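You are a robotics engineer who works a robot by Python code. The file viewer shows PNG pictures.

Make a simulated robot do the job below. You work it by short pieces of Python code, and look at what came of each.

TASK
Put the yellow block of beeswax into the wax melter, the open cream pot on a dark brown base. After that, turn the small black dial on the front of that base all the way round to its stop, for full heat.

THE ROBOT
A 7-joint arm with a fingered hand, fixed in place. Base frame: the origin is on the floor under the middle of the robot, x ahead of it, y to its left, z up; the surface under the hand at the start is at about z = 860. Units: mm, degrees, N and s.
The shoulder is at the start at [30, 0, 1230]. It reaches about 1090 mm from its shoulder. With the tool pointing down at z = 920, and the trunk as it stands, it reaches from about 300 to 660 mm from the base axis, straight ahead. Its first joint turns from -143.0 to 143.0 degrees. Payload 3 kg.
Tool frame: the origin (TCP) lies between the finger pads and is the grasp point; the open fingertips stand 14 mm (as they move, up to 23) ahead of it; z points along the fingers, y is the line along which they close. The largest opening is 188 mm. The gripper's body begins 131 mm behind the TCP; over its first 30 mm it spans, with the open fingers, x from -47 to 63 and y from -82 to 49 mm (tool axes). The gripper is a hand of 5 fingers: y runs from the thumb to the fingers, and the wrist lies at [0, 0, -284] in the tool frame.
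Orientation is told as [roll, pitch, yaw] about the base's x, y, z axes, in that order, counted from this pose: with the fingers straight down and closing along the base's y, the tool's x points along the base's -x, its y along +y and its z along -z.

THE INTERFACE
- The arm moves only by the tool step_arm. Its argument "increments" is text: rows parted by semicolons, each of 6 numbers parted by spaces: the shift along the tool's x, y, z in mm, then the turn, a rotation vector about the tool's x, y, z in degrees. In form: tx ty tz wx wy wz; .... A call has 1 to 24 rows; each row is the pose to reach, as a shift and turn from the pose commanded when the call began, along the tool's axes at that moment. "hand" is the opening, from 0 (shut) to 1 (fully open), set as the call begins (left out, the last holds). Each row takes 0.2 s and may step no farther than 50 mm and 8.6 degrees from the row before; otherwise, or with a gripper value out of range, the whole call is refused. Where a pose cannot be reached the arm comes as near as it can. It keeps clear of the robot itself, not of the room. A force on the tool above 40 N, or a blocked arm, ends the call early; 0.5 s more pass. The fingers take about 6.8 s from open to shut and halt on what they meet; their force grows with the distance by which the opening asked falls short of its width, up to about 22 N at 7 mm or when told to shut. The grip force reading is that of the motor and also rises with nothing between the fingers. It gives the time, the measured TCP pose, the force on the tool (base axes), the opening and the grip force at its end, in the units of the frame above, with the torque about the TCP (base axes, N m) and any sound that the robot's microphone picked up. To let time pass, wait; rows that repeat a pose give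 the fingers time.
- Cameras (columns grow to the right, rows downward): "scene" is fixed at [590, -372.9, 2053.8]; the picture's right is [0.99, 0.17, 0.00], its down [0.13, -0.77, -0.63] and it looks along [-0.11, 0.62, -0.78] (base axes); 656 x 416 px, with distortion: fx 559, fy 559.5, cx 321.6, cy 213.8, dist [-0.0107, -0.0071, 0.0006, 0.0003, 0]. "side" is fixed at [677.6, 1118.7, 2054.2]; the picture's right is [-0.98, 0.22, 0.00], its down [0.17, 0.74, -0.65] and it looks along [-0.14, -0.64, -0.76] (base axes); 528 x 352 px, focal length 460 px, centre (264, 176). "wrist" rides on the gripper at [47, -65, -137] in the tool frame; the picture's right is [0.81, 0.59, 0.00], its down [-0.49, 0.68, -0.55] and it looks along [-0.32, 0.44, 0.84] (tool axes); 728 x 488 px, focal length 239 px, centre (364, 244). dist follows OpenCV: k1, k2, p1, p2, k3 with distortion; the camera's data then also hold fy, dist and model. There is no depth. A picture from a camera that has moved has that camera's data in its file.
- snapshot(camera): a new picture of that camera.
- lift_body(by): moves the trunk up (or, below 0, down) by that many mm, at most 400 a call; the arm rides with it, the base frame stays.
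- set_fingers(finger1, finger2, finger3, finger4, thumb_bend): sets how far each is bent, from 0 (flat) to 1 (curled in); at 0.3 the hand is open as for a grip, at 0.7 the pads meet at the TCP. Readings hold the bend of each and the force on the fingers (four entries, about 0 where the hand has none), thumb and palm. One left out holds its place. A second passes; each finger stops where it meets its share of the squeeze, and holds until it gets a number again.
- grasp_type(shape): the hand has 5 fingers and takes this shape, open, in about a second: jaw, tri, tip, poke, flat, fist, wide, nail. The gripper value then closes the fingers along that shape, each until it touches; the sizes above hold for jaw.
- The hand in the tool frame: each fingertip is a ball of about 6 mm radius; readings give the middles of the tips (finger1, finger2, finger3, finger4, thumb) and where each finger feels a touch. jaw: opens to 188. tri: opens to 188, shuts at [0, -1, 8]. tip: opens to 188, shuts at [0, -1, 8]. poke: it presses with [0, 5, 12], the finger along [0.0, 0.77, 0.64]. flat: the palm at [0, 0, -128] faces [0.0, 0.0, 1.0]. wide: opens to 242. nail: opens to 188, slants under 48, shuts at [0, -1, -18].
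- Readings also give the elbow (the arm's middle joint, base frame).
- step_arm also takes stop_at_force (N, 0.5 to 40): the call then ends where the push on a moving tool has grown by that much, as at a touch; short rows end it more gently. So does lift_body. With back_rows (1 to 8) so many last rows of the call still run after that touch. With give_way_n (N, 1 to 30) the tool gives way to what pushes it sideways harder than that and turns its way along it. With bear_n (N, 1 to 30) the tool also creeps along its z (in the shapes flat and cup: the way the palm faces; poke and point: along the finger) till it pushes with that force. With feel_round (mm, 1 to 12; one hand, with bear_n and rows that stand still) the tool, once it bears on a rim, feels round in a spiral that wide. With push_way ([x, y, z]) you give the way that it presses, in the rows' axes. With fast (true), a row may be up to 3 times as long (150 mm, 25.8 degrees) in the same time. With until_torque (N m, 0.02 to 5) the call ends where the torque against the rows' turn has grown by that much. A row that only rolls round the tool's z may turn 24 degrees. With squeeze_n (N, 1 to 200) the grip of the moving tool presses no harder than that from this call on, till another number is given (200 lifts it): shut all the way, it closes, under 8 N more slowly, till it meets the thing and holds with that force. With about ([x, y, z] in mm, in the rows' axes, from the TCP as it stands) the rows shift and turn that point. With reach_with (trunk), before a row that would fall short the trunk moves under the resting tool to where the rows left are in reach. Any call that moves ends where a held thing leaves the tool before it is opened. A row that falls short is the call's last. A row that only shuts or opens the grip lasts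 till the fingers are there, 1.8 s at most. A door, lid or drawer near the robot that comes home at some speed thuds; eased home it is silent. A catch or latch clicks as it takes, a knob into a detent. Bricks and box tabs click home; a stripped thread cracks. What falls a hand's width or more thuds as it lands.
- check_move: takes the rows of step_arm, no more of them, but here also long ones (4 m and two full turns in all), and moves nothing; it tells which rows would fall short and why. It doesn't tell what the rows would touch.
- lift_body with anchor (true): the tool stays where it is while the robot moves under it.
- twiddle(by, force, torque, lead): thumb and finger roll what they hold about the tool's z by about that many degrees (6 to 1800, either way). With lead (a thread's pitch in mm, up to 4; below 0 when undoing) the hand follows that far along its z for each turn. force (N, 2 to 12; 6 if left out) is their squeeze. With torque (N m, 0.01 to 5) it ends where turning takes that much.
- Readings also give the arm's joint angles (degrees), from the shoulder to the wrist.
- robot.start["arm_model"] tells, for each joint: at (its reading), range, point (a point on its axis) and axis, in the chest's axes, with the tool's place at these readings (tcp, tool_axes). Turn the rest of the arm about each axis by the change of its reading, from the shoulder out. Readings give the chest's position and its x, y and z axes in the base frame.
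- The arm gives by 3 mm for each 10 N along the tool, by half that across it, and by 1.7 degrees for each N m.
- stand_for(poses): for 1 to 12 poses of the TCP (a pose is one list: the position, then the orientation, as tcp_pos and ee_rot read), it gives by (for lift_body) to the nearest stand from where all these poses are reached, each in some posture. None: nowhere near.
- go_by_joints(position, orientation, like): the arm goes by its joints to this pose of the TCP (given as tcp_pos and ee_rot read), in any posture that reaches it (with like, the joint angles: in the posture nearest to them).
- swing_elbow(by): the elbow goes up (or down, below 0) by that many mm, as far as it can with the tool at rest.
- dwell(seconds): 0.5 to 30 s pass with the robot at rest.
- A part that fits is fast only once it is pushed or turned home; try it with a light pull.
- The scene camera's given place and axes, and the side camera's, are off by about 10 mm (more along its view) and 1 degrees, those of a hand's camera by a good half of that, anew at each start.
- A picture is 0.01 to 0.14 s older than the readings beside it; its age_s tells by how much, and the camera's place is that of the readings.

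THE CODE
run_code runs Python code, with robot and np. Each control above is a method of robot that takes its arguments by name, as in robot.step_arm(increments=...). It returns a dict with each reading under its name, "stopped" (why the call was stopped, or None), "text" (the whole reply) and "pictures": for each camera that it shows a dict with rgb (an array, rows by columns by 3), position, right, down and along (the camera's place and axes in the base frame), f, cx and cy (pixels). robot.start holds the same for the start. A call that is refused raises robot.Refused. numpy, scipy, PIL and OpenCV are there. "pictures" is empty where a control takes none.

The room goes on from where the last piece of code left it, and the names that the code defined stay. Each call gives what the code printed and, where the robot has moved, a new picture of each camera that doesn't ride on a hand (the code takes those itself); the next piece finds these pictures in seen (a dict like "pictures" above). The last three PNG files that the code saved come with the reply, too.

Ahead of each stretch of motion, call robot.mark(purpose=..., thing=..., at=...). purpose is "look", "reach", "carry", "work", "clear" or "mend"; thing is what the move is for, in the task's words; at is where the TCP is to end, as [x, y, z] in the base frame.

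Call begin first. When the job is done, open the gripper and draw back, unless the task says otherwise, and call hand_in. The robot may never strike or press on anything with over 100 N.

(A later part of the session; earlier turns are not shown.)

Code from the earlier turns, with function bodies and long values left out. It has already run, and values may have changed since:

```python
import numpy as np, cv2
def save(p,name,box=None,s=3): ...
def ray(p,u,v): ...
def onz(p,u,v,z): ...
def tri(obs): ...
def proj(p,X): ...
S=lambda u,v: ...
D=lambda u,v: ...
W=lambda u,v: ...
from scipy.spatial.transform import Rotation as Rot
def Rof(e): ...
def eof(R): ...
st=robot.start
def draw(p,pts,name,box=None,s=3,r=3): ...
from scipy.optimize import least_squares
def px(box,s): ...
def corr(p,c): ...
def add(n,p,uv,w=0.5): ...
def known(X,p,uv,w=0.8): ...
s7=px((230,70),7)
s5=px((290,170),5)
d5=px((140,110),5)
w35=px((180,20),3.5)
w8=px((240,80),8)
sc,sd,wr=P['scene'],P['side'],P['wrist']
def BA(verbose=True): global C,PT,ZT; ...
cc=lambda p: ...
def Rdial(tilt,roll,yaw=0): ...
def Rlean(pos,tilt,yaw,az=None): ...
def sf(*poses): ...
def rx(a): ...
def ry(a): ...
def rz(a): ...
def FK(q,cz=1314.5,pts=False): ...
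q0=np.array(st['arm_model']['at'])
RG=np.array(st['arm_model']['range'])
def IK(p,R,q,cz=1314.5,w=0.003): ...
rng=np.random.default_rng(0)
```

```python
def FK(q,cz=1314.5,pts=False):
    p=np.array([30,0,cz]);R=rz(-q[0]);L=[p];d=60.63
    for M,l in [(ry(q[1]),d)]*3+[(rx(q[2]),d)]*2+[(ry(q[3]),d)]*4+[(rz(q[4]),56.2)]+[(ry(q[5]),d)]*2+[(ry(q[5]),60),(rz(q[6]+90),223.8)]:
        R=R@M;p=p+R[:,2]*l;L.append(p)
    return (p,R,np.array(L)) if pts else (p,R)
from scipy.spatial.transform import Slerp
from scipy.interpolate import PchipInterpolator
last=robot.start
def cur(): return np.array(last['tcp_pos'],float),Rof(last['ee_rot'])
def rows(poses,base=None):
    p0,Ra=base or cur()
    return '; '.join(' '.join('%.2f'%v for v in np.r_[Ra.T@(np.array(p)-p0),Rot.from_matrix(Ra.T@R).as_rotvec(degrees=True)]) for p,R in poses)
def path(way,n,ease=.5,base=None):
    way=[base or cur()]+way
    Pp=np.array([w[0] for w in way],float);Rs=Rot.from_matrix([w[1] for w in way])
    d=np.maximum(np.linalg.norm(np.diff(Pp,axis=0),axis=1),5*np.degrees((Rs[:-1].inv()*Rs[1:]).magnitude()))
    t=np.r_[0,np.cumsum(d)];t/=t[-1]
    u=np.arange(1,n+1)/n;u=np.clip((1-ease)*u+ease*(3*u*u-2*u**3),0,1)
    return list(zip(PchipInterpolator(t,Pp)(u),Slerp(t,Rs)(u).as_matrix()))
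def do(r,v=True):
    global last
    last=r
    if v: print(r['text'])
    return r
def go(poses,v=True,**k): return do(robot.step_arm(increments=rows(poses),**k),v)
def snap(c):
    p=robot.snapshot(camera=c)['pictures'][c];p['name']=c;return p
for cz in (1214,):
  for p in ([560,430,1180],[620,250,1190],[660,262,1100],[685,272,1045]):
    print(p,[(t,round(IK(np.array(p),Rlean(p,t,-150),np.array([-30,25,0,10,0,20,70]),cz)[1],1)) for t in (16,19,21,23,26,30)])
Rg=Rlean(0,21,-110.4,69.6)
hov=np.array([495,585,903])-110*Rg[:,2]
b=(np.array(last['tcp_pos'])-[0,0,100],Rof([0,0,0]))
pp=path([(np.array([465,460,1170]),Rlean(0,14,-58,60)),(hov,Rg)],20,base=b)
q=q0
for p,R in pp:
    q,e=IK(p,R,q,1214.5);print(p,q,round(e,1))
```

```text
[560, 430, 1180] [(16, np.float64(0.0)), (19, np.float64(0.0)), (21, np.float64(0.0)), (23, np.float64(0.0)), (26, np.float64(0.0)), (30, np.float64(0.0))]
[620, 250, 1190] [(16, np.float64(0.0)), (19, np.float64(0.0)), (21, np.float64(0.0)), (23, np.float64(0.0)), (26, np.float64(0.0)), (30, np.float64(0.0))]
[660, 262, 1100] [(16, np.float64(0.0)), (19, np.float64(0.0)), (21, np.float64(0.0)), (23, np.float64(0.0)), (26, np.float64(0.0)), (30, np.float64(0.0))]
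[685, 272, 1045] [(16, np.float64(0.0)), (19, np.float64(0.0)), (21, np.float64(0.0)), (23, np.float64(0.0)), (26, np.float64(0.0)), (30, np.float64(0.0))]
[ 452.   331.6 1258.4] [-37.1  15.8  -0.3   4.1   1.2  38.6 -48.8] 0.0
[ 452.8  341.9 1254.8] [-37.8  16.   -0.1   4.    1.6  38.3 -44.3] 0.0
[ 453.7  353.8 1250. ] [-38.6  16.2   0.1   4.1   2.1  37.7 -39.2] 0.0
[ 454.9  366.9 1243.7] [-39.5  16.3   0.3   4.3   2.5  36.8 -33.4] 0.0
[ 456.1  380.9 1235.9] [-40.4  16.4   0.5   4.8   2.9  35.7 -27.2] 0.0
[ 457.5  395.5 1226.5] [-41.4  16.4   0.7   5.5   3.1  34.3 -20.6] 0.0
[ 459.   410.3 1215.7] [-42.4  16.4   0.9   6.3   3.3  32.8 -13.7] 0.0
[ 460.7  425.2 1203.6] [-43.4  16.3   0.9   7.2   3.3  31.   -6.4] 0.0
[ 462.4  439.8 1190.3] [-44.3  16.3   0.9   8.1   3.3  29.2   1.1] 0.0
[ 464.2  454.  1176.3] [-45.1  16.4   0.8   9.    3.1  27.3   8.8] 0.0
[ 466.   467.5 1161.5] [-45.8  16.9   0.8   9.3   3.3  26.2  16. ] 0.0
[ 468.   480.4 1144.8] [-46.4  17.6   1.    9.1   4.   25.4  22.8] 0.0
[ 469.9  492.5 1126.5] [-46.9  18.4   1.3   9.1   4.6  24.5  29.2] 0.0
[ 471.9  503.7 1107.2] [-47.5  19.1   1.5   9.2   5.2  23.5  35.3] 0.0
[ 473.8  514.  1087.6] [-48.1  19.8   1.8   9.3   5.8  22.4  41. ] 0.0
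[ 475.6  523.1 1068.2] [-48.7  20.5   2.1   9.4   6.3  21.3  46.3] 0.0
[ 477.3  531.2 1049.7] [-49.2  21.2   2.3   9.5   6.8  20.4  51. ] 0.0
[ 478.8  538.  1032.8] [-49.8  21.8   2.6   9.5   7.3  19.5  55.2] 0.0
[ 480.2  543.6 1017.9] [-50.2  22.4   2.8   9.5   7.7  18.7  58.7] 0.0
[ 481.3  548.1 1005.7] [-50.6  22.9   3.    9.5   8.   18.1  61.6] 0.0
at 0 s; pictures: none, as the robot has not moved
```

```python
robot.mark(purpose='reach',thing='yellow block of beeswax',at=[495,585,903])
do(robot.lift_body(by=-100))
go(path([(np.array([465,460,1170]),Rlean(0,14,-58,60)),(hov,Rg)],20,ease=.35),hand=0.6)
w1=snap('wrist');sc1=snap('scene');sd1=snap('side');L1=last
def wtips(r=None):
    r=r or last
    return np.array(r['tcp_pos'])+np.array(r['fingertips'])@Rof(r['ee_rot']).T
draw(cc(w1),list(PT.values())+list(wtips()),'a.png',None,2)
draw(cc(sc1),list(wtips()),'b.png',(290,140,410,250),8)
draw(cc(sd1),list(wtips()),'c.png',(240,220,360,330),8)
```

```text
time: 1.8
tcp_pos: [451.8, 323.4, 1262.0]
ee_rot: [0.0, 0.0, -0.1]
contact_force: [-0.2, 0.7, -0.3]
torque: [0.01, -0.02, 0.0]
gripper_width: 187.9
grasp_force: 0.1
shape: jaw
bend: [0.3, 0.3, 0.3, 0.3, 0.3]
finger forces: [0.1, 0.0, 0.1, 0.1, 0.0, 0.0]
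fingertips: [[94.9, -31.1, 7.7], [59.2, 82.3, 7.3], [-58.9, 80.8, 8.2], [-95.3, -30.4, 8.4], [-0.4, -100.2, 8.0]]
joint angles: [-36.2, 15.6, -0.7, 4.1, 1.1, 38.9, -52.2]
elbow: [292.5, 199.9, 1555.0]
trunk travel left (down, up): [-238.0, 252.0]
chest position: [-0.3, -0.0, 1214.6]
chest axes: [[1.0, 0.0, -0.0001], [0.0, 1.0, -0.0001], [0.0001, 0.0001, 1.0]]
time: 6.4
tcp_pos: [481.3, 549.1, 1005.3]
ee_rot: [0.1, 20.8, -110.2]
contact_force: [-0.1, -0.2, -0.7]
torque: [0.02, -0.02, 0.0]
gripper_width: 112.8
grasp_force: 0.0
shape: jaw
bend: [0.46, 0.46, 0.46, 0.46, 0.46]
finger forces: [0.0, 0.1, 0.1, 0.1, 0.0, 0.0]
fingertips: [[59.5, -18.8, 8.8], [37.1, 51.1, 8.2], [-37.4, 50.7, 8.0], [-59.4, -19.0, 7.9], [-0.4, -62.5, 8.2]]
joint angles: [-50.4, 23.0, 2.7, 9.2, 8.0, 18.4, 61.9]
elbow: [316.6, 309.5, 1384.4]
joints allow a turn about the tool's z of: [110.0, -250.0]
trunk travel left (down, up): [-238.0, 252.0]
chest position: [-0.4, -0.2, 1214.5]
chest axes: [[1.0, 0.0, 0.0], [0.0, 1.0, 0.0001], [0.0, -0.0001, 1.0]]
at 6 s; pictures: scene, side, a.png, b.png, c.png
```

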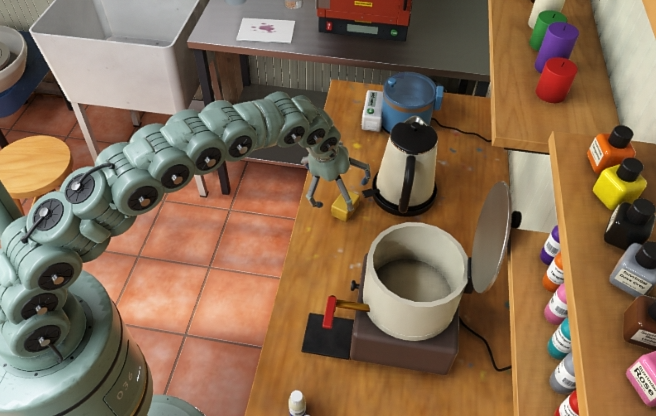

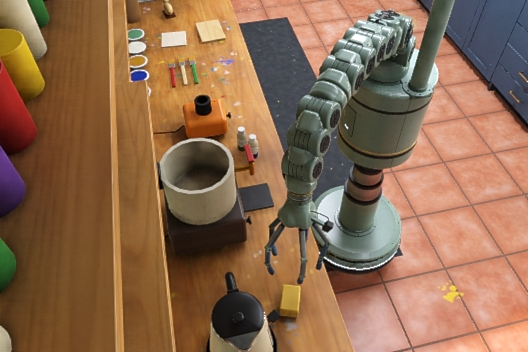

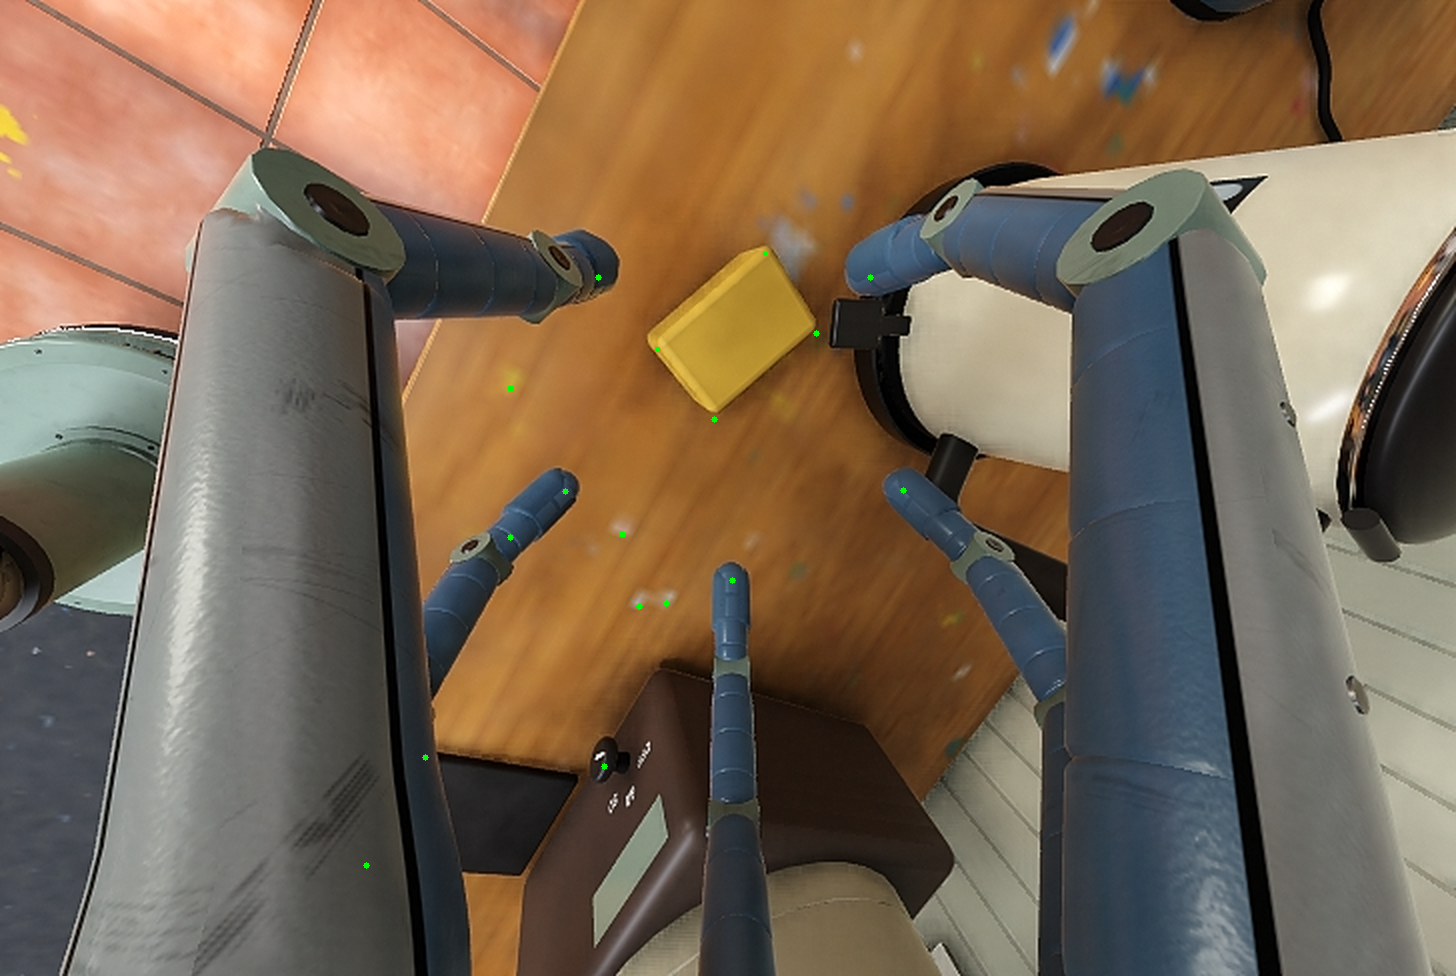

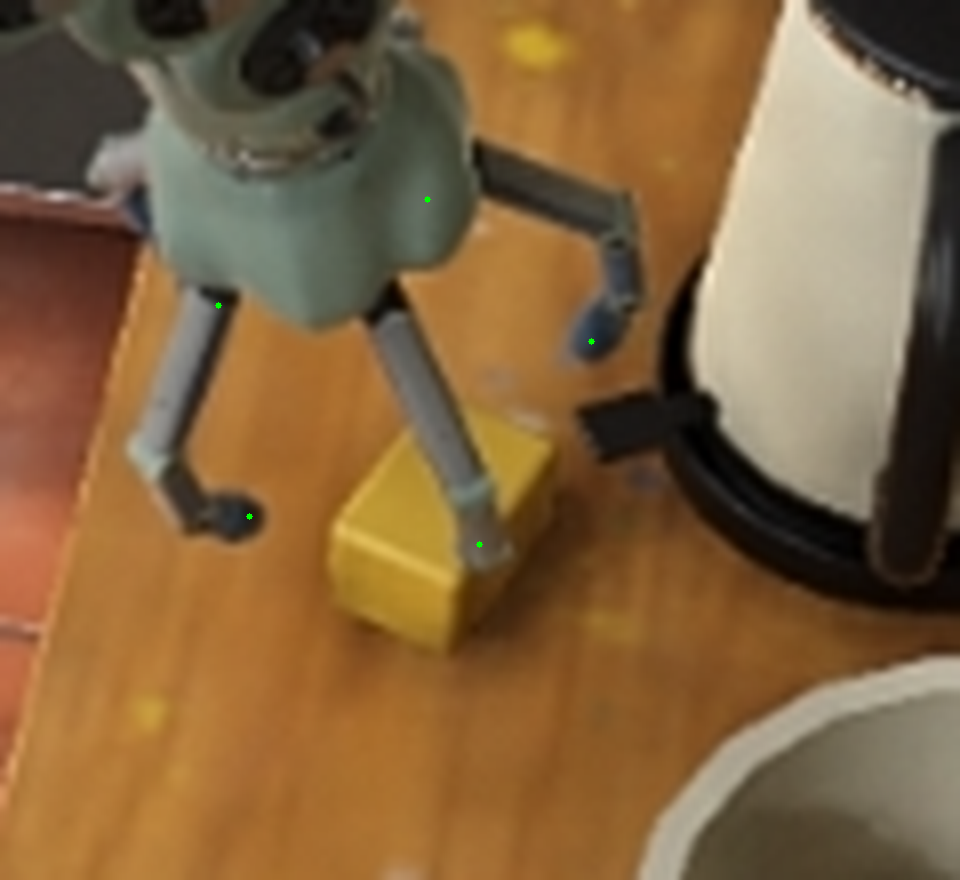

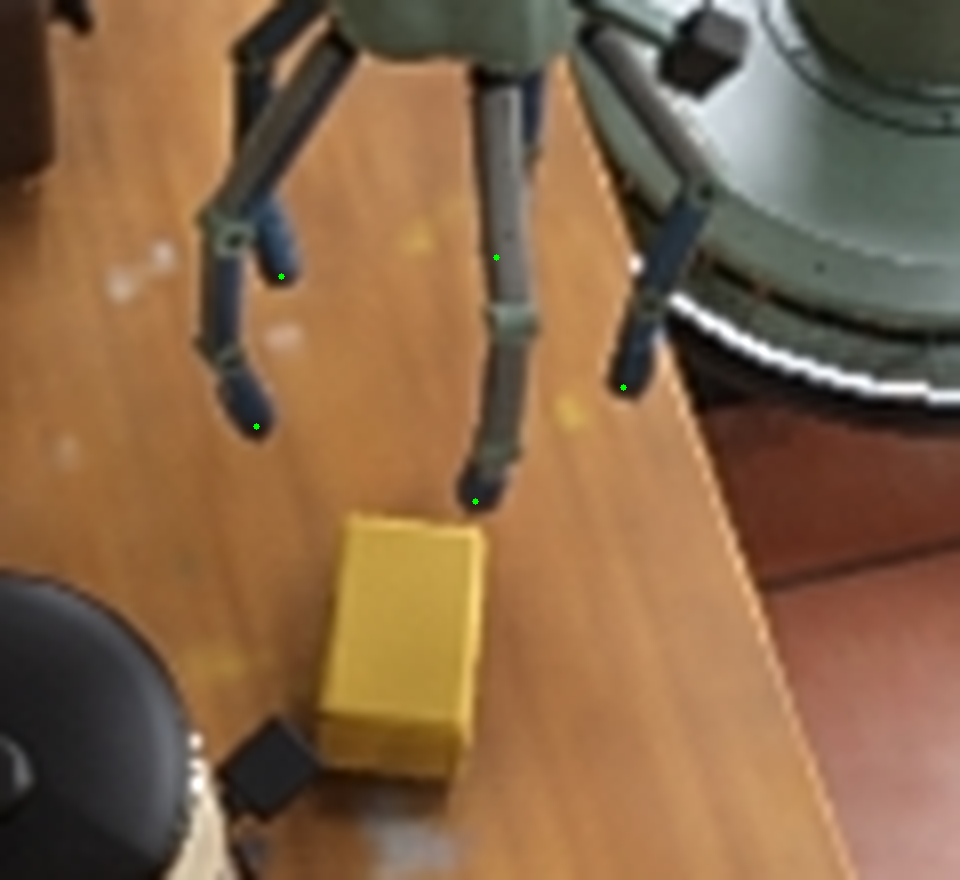

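```python
def avg(c,n=6):
    ps=[snap(c) for _ in range(n)];p=ps[0];p['rgb']=np.mean([np.asarray(x['rgb'],float) for x in ps],0);return p
w1=avg('wrist')
save(w1,'a.png',(305,105,465,225),7)
save(w1,'b.png',(270,350,350,430),12)
save(w1,'c.png',(230,170,360,320),7)
```

```text
at 6 s; pictures: a.png, b.png, c.png
```

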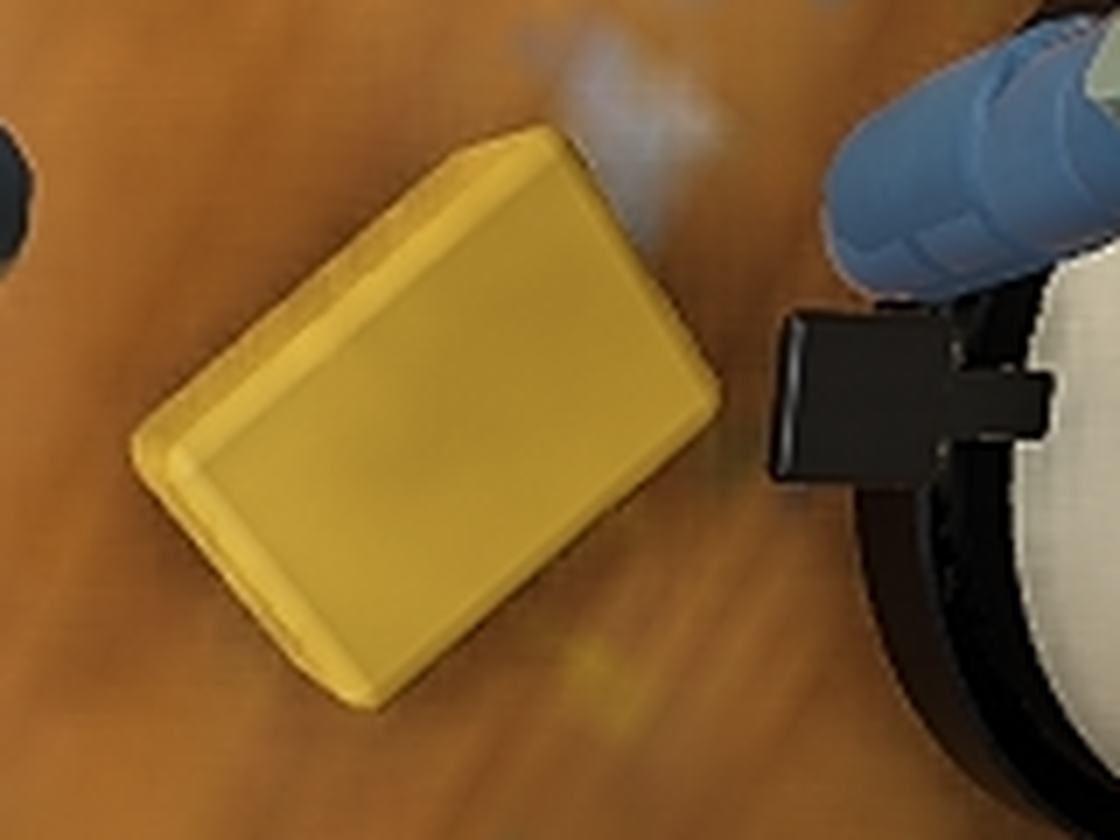

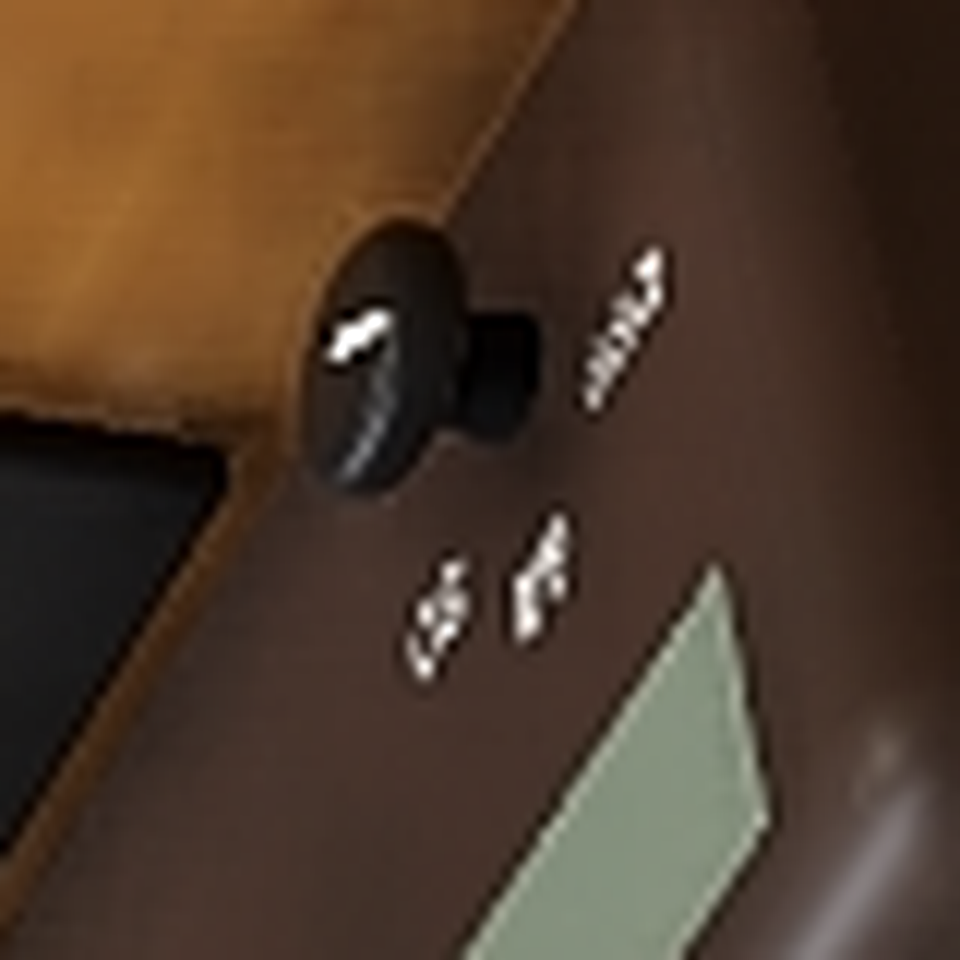

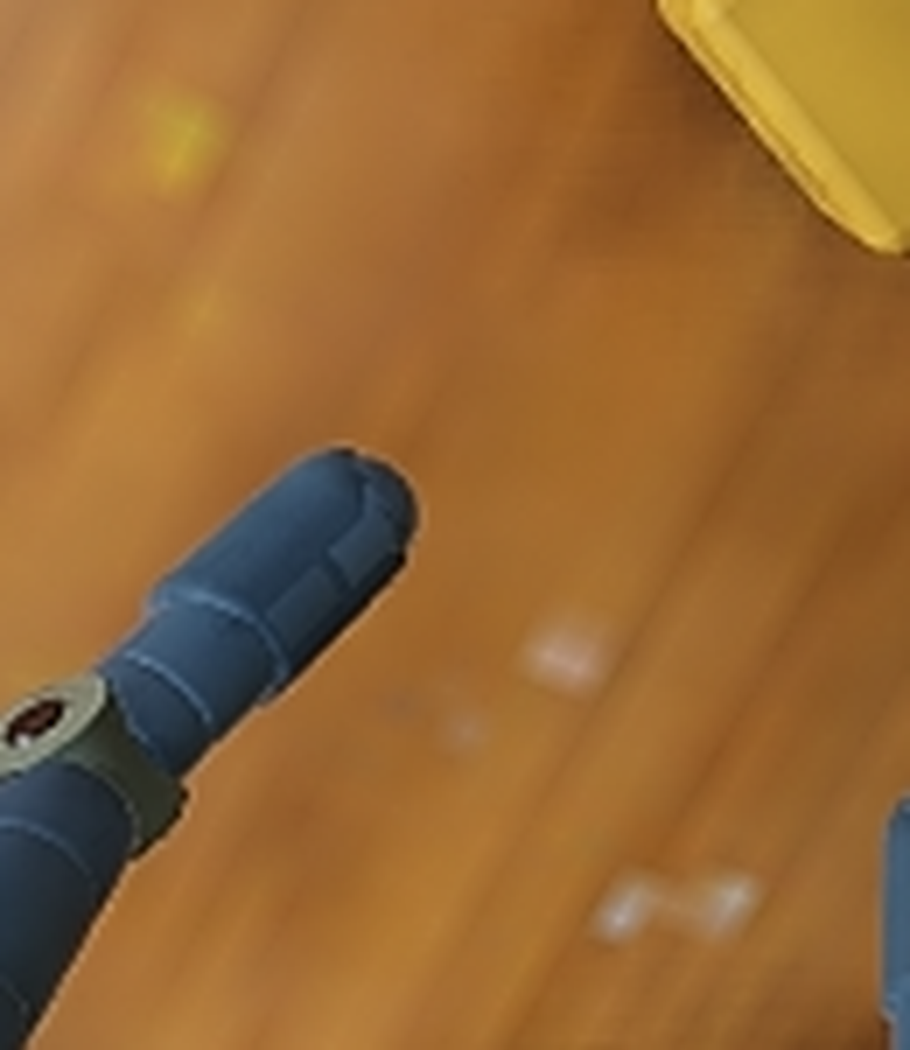

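```python
a7=px((305,105),7);b12=px((270,350),12);c7=px((230,170),7);f2=px((0,0),2)
for n,uv in [('t1',(622,910)),('t2',(728,903)),('t3',(566,655)),('t4',(183,143))]: add(n,w1,c7(*uv),.7)
for n,uv in [('b1',(175,462)),('b2',(366,708)),('b3',(720,398)),('b4',(545,135))]: add(n,w1,a7(*uv),1.2)
add('dial',w1,b12(385,355))
add('Lw',w1,b12(625,330));add('Lw',wr,w8(718,705))
add('Lm',w1,b12(540,578));add('Lm',wr,w8(668,660))
add('Lh',w1,b12(438,620));add('Lh',wr,w8(626,588))
add('d1',w1,b12(716,560));add('d1',wr,w8(730,773))
add('d2',w1,b12(772,820));add('d2',wr,w8(717,795))
add('d3',w1,f2(593,898));add('d3',wr,w8(531,523))
add('d4',w1,f2(595,946));add('d4',wr,w8(511,543))
add('m3',w1,b12(230,455));add('m3',wr,w8(553,414))
add('sw1',w1,a7(783,480),1);add('sw1',sc,s5(377,135),.7);add('sw1',sd,d5(672,997),.7)
add('sw2',w1,a7(795,312),1);add('sw2',sc,s5(360,105),.7);add('sw2',sd,d5(703,1025),.7)
T1=wtips(L1);s8=px((290,140),8);d8b=px((240,220),8)
for i,uv in [(1,(592,342)),(3,(243,518))]: known(T1[i],sc1,s8(*uv))
for i,uv in [(0,(479,495)),(1,(254,420)),(2,(280,270)),(4,(629,382))]: known(T1[i],sd1,d8b(*uv))
for i,uv in [(0,(870,270)),(1,(902,486)),(2,(731,579)),(3,(561,486))]: known(T1[i],w1,f2(*uv),2.5)
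np.set_printoptions(precision=2)
s=BA()
B=np.array([PT['b%d'%i] for i in (1,2,3,4)]);bc=B.mean(0);lg=(B[3]+B[2]-B[0]-B[1])/2;sh=(B[1]+B[2]-B[0]-B[3])/2
print(bc,np.linalg.norm(lg),np.linalg.norm(sh),np.degrees(np.arctan2(lg[1],lg[0])),np.degrees(np.arctan2(sh[1],sh[0])))
p1,R1=cur()
def onfinger(p,uv,i,L):
    p1,R1=np.array(L['tcp_pos']),Rof(L['ee_rot'])
    a=np.radians([-18,54,126,198,270][i]);e=np.array([np.cos(a),np.sin(a),0]);n=np.array([-e[1],e[0],0])
    o,d=ray(cc(p),*uv);o=R1.T@(o-p1);d=R1.T@d;X=o-d*(o@n)/(d@n);return round(X@e,1),round(X[2],1)
print('thumb',[onfinger(sd1,d8b(*uv),4,L1) for uv in [(590,40),(700,190),(652,305),(629,382)]])
print('f2',[onfinger(sd1,d8b(*uv),1,L1) for uv in [(340,45),(224,228),(220,355),(254,420)]])
print('open f1',[onfinger(sc,s7(*uv),0,st) for uv in [(350,145),(195,320),(148,478),(138,580)]])
```

```text
[[ 3.02  0.8   8.61 -0.13  0.25 -0.42]
 [-0.96 -3.32  9.01 -0.61 -0.3   0.49]
 [-0.98  3.59  6.8  -0.61  0.37 -0.12]] 861.1378743370021 rms 0.4332263212603226 max 1.3712452351174775
Lh [569.7 309.6 922.4]
Lm [569.4 330.4 934.5]
Lw [569.8 350.4 923. ]
b1 [463.2 568.4 902.8]
b2 [506.5 552.1 900.5]
b3 [531.7 619.  900.3]
b4 [487.3 633.9 900.1]
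d1 [568.3 361.  957.8]
d2 [569.6 360.1 980.8]
d3 [569.5 279.9 957.1]
d4 [569.8 279.6 980. ]
dial [554.1 330.1 911. ]
lev [ 519.6  145.8 1041.7]
m1 [462.2 264.7 864.3]
m2 [461.9 165.4 863.7]
m3 [569.9 263.6 863.3]
sw1 [547.5 615.4 900.7]
sw2 [534.9 635.5 900.8]
t1 [540.3 414.5 861. ]
t2 [557.9 423.2 861.1]
t3 [505.1 458.4 861.1]
t4 [412.2 511.3 861.1]
t5 [446.4 429.8 861.1]
[497.15 593.34 900.93] 70.63938646662217 46.540395988331234 69.6105913189035 -19.59844289302237
thumb [(np.float64(40.9), np.float64(-122.2)), (np.float64(79.5), np.float64(-70.4)), (np.float64(69.3), np.float64(-23.7)), (np.float64(65.1), np.float64(8.3))]
f2 [(np.float64(41.4), np.float64(-128.2)), (np.float64(78.5), np.float64(-72.5)), (np.float64(77.6), np.float64(-22.9)), (np.float64(63.9), np.float64(8.5))]
open f1 [(np.float64(42.3), np.float64(-121.7)), (np.float64(80.9), np.float64(-74.7)), (np.float64(96.2), np.float64(-26.3)), (np.float64(101.7), np.float64(7.7))]
at 6 s; pictures: none, as the robot has not moved
```

```python
eL=np.array([np.cos(np.radians(69.8)),np.sin(np.radians(69.8)),0]);eS=np.array([eL[1],-eL[0],0])
Rg=Rlean(0,21,-110.2,69.8)
G=np.array([497.15,593.3,887.3])-7*eL+2.5*eS-8*Rg[:,2]
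pp=path([(G,Rg)],9,ease=.8)
print(G,robot.check_move(increments=rows(pp))['text'])
robot.mark(purpose='reach',thing='yellow block of beeswax',at=[float(v) for v in G])
do(robot.set_fingers(finger2=.525,finger3=.525,finger4=.517,thumb_bend=.535))
go(pp[:6],v=False)
go(path([(G,Rg)],4,ease=0),stop_at_force=4)
print([(np.round([(t-bc)@eS,(t-bc)@eL,t[2]-861],1)) for t in wtips()])
w2=snap('wrist');draw(cc(w2),list(B)+list(wtips()),'a.png',None,2)
```

```text
[496.09 583.18 894.77] every row is in reach
fingertips at the last pose, as now bent (base frame): [[498.0, 644.0, 909.0], [556.0, 600.0, 901.0], [532.0, 535.0, 874.0], [460.0, 541.0, 866.0], [438.0, 607.0, 887.0]]
time: 7.3
tcp_pos: [481.7, 548.7, 1005.6]
ee_rot: [0.1, 20.9, -110.1]
contact_force: [-0.6, 0.6, 0.3]
mean force: [0.02, -0.01, -0.04]
torque: [0.01, 0.02, 0.02]
gripper_width: 49.9
grasp_force: 0.1
shape: fingers
bend: [0.46, 0.52, 0.52, 0.51, 0.53]
finger forces: [0.0, 0.0, 0.0, 0.0, 0.0, 0.1]
fingertips: [[59.5, -18.8, 8.8], [29.7, 40.2, 8.0], [-28.7, 39.6, 7.9], [-48.9, -16.1, 7.9], [-0.1, -46.0, 8.0]]
joint angles: [-50.4, 23.0, 2.7, 9.3, 8.0, 18.3, 61.8]
elbow: [316.6, 309.5, 1384.4]
trunk travel left (down, up): [-238.0, 252.0]
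chest position: [-0.4, -0.1, 1214.5]
chest axes: [[1.0, 0.0, 0.0], [0.0, 1.0, 0.0], [0.0, 0.0, 1.0]]
time: 10.8
tcp_pos: [495.2, 585.0, 895.4]
ee_rot: [-0.2, 21.2, -110.3]
contact_force: [0.4, 0.4, -0.1]
torque: [0.01, -0.03, -0.01]
gripper_width: 49.9
grasp_force: 0.1
shape: fingers
bend: [0.46, 0.52, 0.52, 0.51, 0.53]
finger forces: [0.0, 0.1, 0.0, 0.1, 0.0, 0.1]
fingertips: [[59.5, -18.8, 8.8], [29.7, 40.2, 8.0], [-28.7, 39.6, 7.9], [-48.9, -16.1, 7.9], [-0.1, -46.0, 8.0]]
joint angles: [-50.5, 31.2, 1.9, 1.9, 9.8, 19.9, 63.6]
elbow: [327.0, 333.0, 1262.5]
joints allow a turn about the tool's z of: [110.0, -240.0]
trunk travel left (down, up): [-238.0, 252.0]
chest position: [-0.4, -0.0, 1214.5]
chest axes: [[1.0, 0.0, 0.0], [0.0, 1.0, -0.0001], [0.0, 0.0001, 1.0]]
[array([-17.7,  50.2,  47.8]), array([41.3, 22.1, 37.6]), array([ 40.6, -32.4,  16.5]), array([-15.2, -51.2,   9.4]), array([-45. ,  -5.7,  27.1])]
at 11 s; pictures: scene, side, a.png
```

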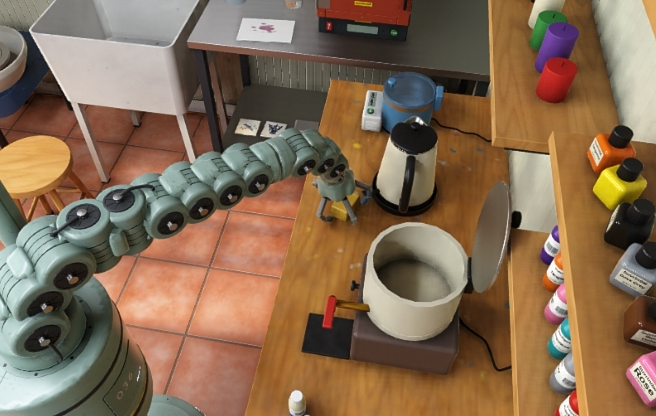

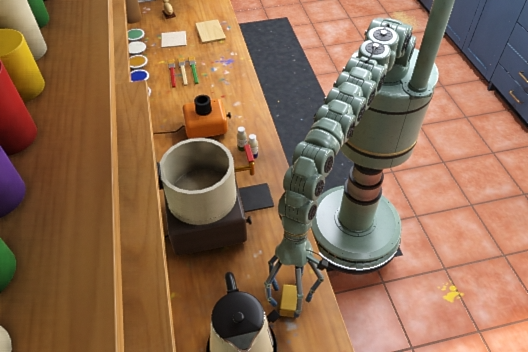

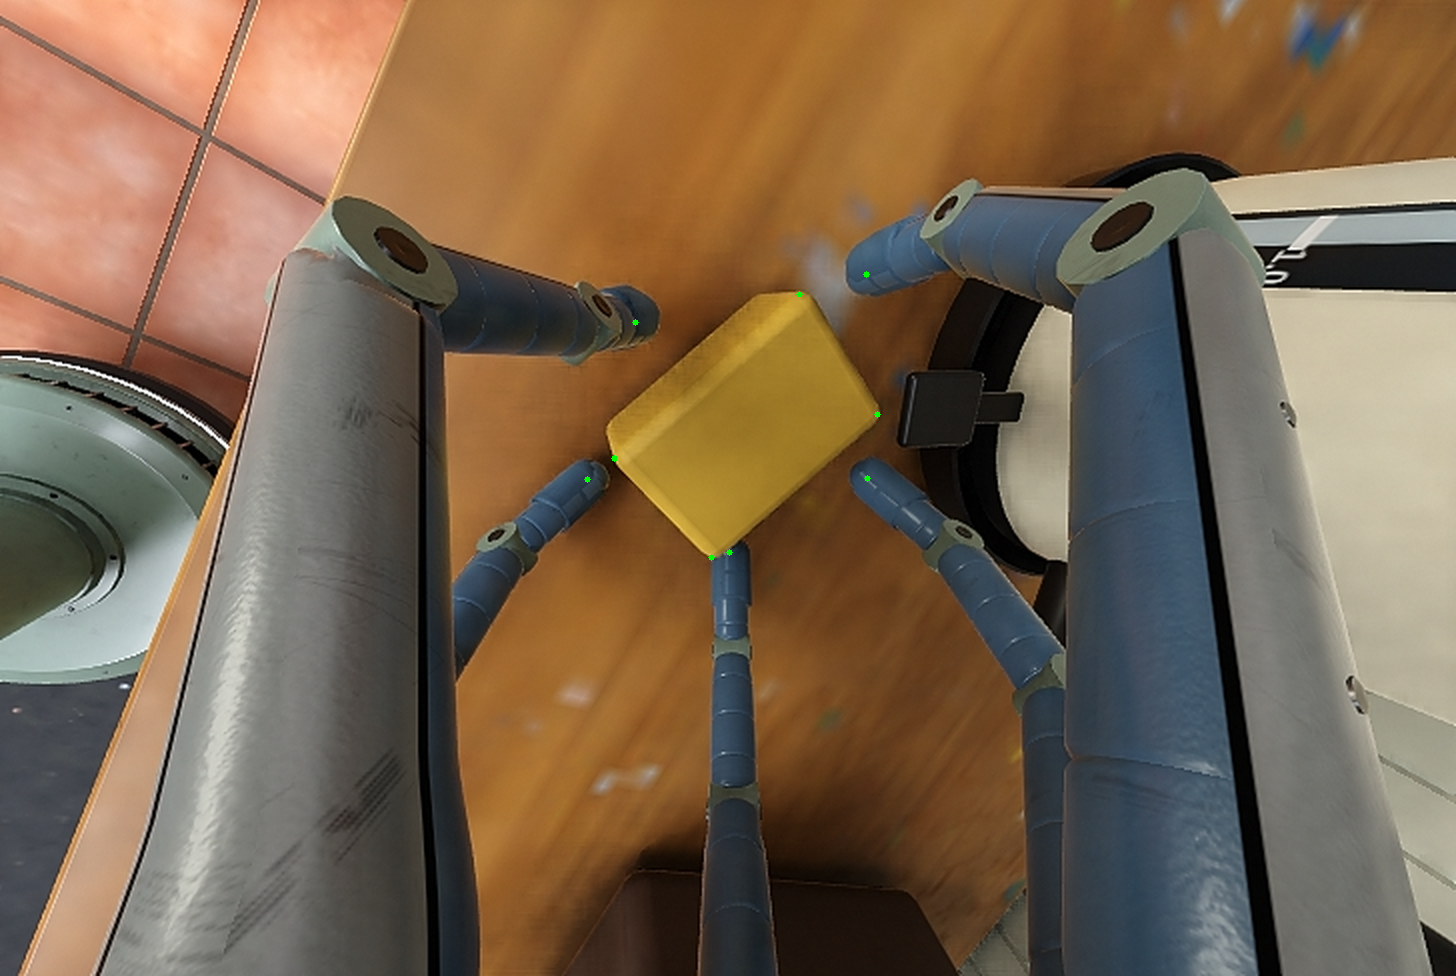

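```python
do(robot.set_fingers(finger1=.52,finger2=.7,finger3=.7,finger4=.555,thumb_bend=.7))
Lg=last
print([(np.round([(t-bc)@eS,(t-bc)@eL,t[2]-861],1)) for t in wtips()])
w3=snap('wrist');draw(cc(w3),list(B)+list(wtips()),'a.png',None,2)
sd3=avg('side');draw(cc(sd3),list(wtips()),'b.png',(240,225,350,335),9)
```

```text
time: 12.0
tcp_pos: [494.0, 585.3, 896.2]
ee_rot: [-0.2, 21.6, -110.3]
contact_force: [-0.6, 0.1, 4.5]
mean force: [-0.27, 0.31, 1.29]
torque: [0.28, -0.12, 0.01]
gripper_width: 31.9
grasp_force: 13.7
shape: fingers
bend: [0.53, 0.57, 0.57, 0.55, 0.65]
finger forces: [7.2, 5.0, 4.9, 1.9, 9.8, 0.0]
fingertips: [[44.7, -14.8, 6.1], [21.0, 28.3, 12.3], [-20.7, 28.7, 13.4], [-40.1, -12.7, 7.5], [0.1, -27.8, 12.2]]
touch: [[43.6, -14.6, 10.9], [20.7, 24.5, 13.2], [-21.3, 25.3, 13.0], [-35.2, -12.9, 9.4], [0.4, -24.5, 11.4]]
joint angles: [-50.4, 30.8, 1.8, 2.5, 10.1, 19.3, 63.2]
elbow: [331.1, 332.9, 1263.2]
trunk travel left (down, up): [-238.0, 252.0]
chest position: [-0.7, -0.4, 1214.5]
chest axes: [[1.0, 0.0, 0.0002], [0.0, 1.0, 0.0003], [-0.0002, -0.0003, 1.0]]
[array([-14.9,  35.2,  46. ]), array([28.1, 15.4, 31.4]), array([ 28.4, -23. ,  15. ]), array([-13. , -43.2,  13.5]), array([-28.,  -4.,  24.])]
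at 12 s; pictures: scene, side, a.png, b.png
```

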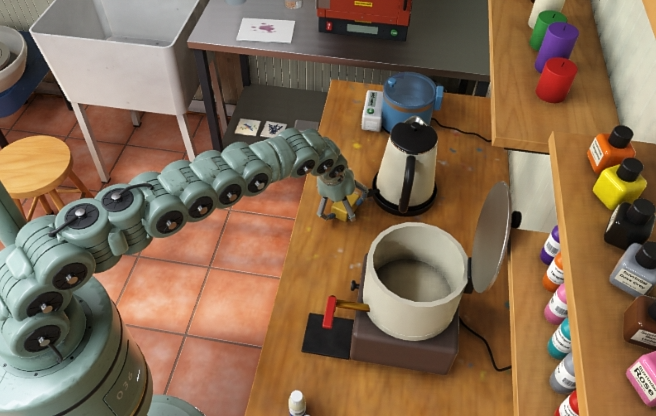

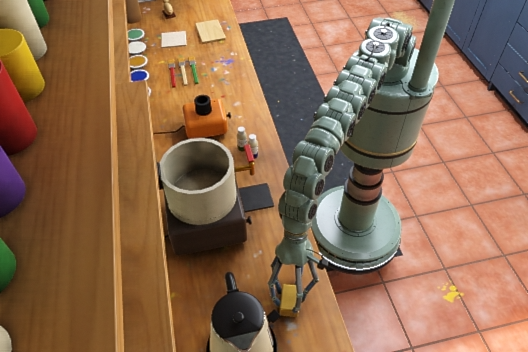

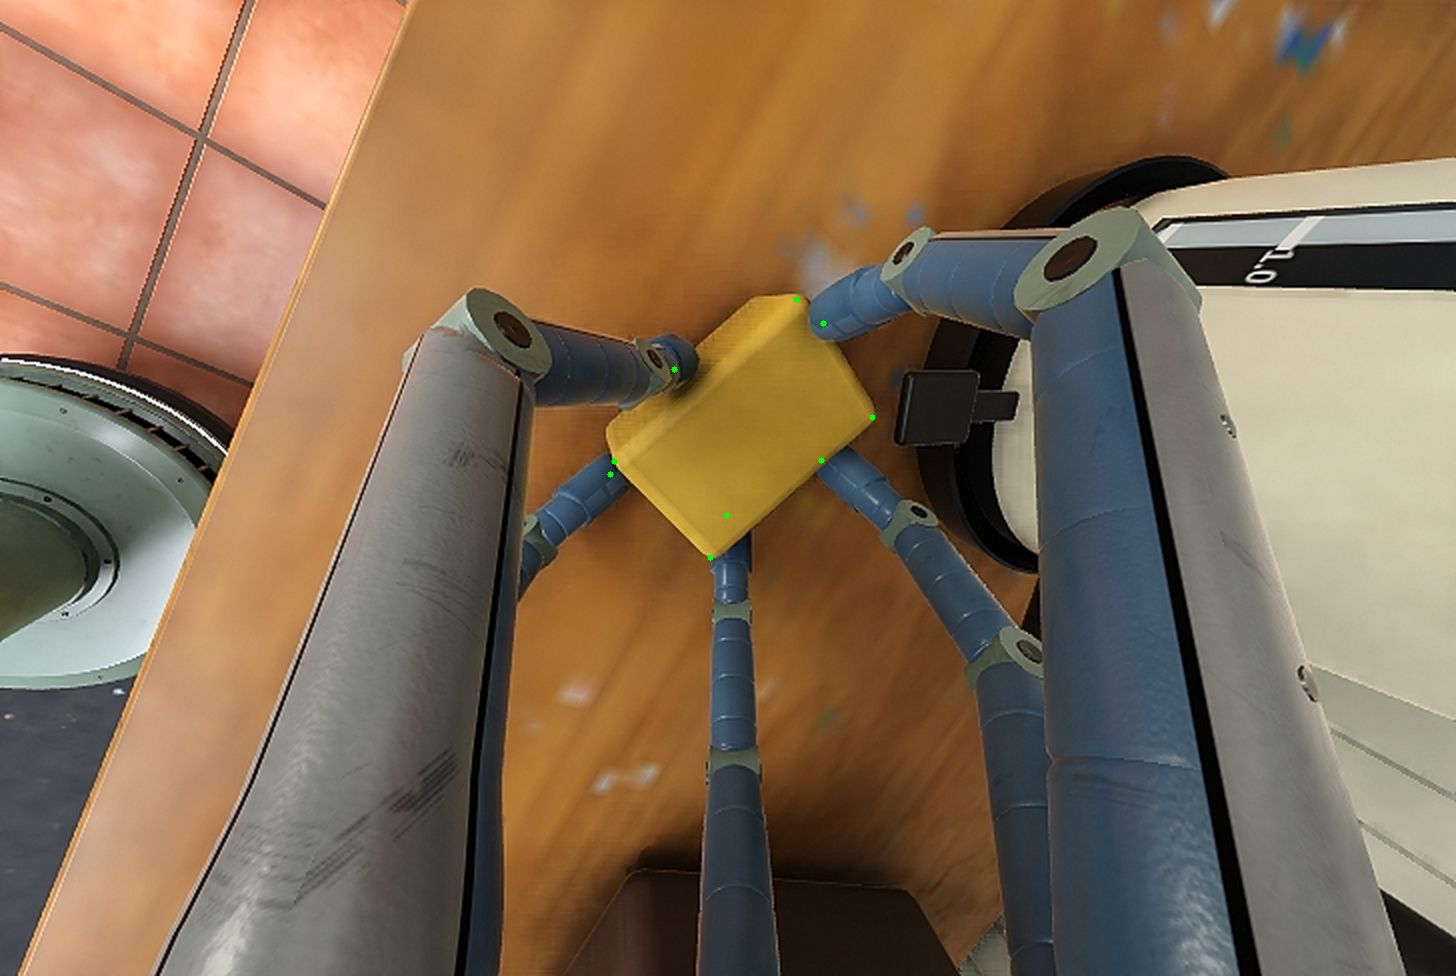

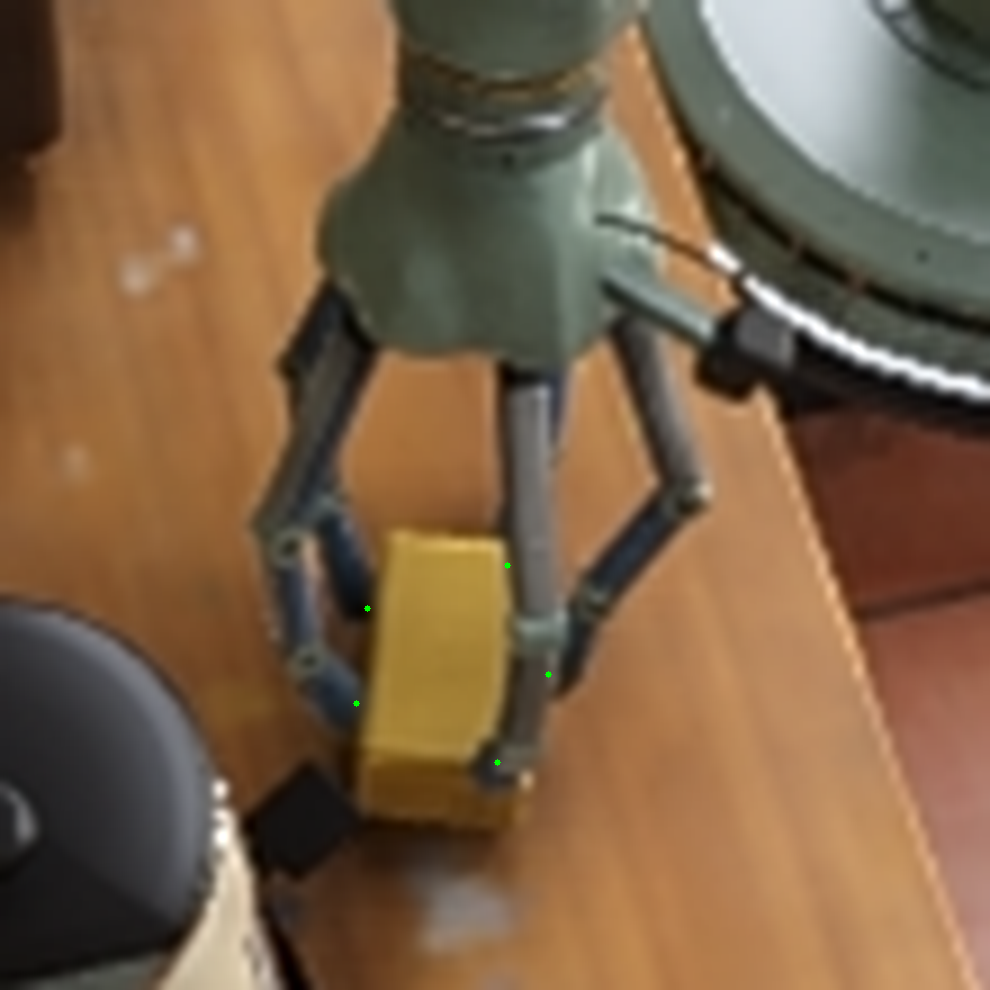

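```python
d9=px((240,225),9)
print('thumb',[onfinger(sd3,d9(*uv),4,Lg) for uv in [(632,330),(692,496),(594,600)]])
print('f2',[onfinger(sd3,d9(*uv),1,Lg) for uv in [(355,335),(279,535),(301,660)]])
print('w thumb',[onfinger(w3,f2(*uv),4,Lg) for uv in [(475,348),(643,370)]],'f1',[onfinger(w3,f2(*uv),0,Lg) for uv in [(1110,285),(920,272)]])
for z in [1124,1128,1132]:
  for p,f,pts in [(sc,s5,[(385,440),(620,260),(895,490),(660,683),(500,630),(800,320),(470,305),(830,630)]),(sd,d5,[(100,290),(290,140),(470,260),(285,418),(150,195),(420,365),(150,375),(420,180)]),(sc,s5,[(416,440),(620,283),(872,490),(660,660),(500,610),(800,345),(475,328),(810,615)]),(wr,w35,[(110,444),(200,461),(290,518),(355,595),(376,680),(350,752),(290,793),(235,804)])]:
    Q=np.array([onz(cc(p),*f(*uv),z)[:2] for uv in pts])
    k=np.linalg.lstsq(np.c_[2*Q,np.ones(len(Q))],(Q**2).sum(1),rcond=None)[0];print(z,k[:2],np.sqrt(k[2]+k[:2]@k[:2]))
o,d=ray(cc(sc),*s5(1045,70));print('lid top',o+d*(290-o[1])/d[1])
```

```text
thumb [(np.float64(42.1), np.float64(-120.2)), (np.float64(64.2), np.float64(-62.2)), (np.float64(39.1), np.float64(-18.7))]
f2 [(np.float64(43.4), np.float64(-128.5)), (np.float64(64.9), np.float64(-64.2)), (np.float64(55.0), np.float64(-12.7))]
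w thumb [(np.float64(64.1), np.float64(-61.5)), (np.float64(37.3), np.float64(-10.4))] f1 [(np.float64(78.0), np.float64(-72.4)), (np.float64(69.9), np.float64(-23.7))]
1124 [680.55 275.43] 100.01590111090462
1124 [677.04 264.82] 98.9910757429244
1124 [681.18 274.33] 90.10840937248177
1124 [686.18 270.45] 91.2946245794237
1128 [680.16 272.64] 99.58226904830622
1128 [677.04 268.47] 98.56325247377252
1128 [680.8  271.54] 89.71773254030258
1128 [683.21 270.38] 90.31178006138829
1132 [679.78 269.85] 99.14863698571266
1132 [677.04 272.13] 98.1354292046082
1132 [680.41 268.76] 89.32705570812216
1132 [680.23 270.31] 89.32893554334503
lid top [ 779.56  290.   1359.33]
at 12 s; pictures: none, as the robot has not moved
```

```python
pg,Rg2=cur()
Rp=rz(-45)@Rg2
eU=rz(-45)@eL;eV=rz(-45)@eS
potc=np.array([680,270,0.])
over=potc+24*eU+2*eV+[0,0,1188]
way=[(np.array([493,580,990]),Rg2),(np.array([515,505,1140]),rz(-12)@Rg2),(np.array([595,390,1203]),rz(-28)@Rg2),(over,Rp)]
pp=path(way,22,ease=.8)
ck=robot.check_move(increments=rows(pp+[(over-[0,0,75],Rp),(over-[0,0,150],Rp)]));print(over,ck['text'])
if ck['text'].startswith('every row is in reach'):
    robot.mark(purpose='carry',thing='yellow block of beeswax into the wax melter',at=[float(over[0]),float(over[1]),1045])
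    go(pp);L4=last
    w4=snap('wrist')
    ring=lambda r,z:[potc+[r*np.cos(a),r*np.sin(a),z] for a in np.radians(np.arange(0,360,10))]
    draw(cc(w4),ring(89,1131)+ring(89,1010),'a.png',None,2)
    sc4=snap('scene');draw(cc(sc4),list(wtips()),'b.png',(340,150,520,340),5)
    sd4=snap('side');draw(cc(sd4),list(wtips()),'c.png',(130,70,290,240),6)
```

```text
[ 702.63  278.25 1188.  ] every row is in reach
fingertips at the last pose, as now bent (base frame): [[737.0, 310.0, 1048.0], [737.0, 262.0, 1034.0], [702.0, 246.0, 1018.0], [666.0, 276.0, 1017.0], [696.0, 306.0, 1027.0]]
time: 17.3
tcp_pos: [703.0, 277.5, 1187.8]
ee_rot: [0.2, 21.4, -155.1]
contact_force: [-0.6, 0.0, -1.5]
torque: [-0.01, 0.02, 0.03]
gripper_width: 35.3
grasp_force: 10.4
shape: fingers
bend: [0.51, 0.56, 0.57, 0.55, 0.65]
finger forces: [0.4, 5.0, 4.9, 1.4, 9.8, 0.0]
fingertips: [[48.3, -16.1, 7.1], [21.0, 28.3, 12.3], [-20.7, 28.7, 13.4], [-39.7, -12.7, 7.9], [0.1, -27.8, 12.2]]
touch: [[45.5, -15.8, 12.0], [20.4, 25.0, 13.7], [-20.5, 25.4, 13.2], [-35.0, -13.0, 10.0], [0.0, -25.4, 12.1]]
joint angles: [-22.3, 25.7, 0.1, -5.4, 0.8, 34.3, 87.4]
elbow: [417.6, 156.3, 1420.6]
joints allow a turn about the tool's z of: [0.0, -10.0]
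trunk travel left (down, up): [-238.0, 252.0]
chest position: [0.9, -0.1, 1215.8]
chest axes: [[1.0, 0.0, -0.0001], [0.0, 1.0, 0.0], [0.0001, 0.0, 1.0]]
at 17 s; pictures: scene, side, a.png, b.png, c.png
```

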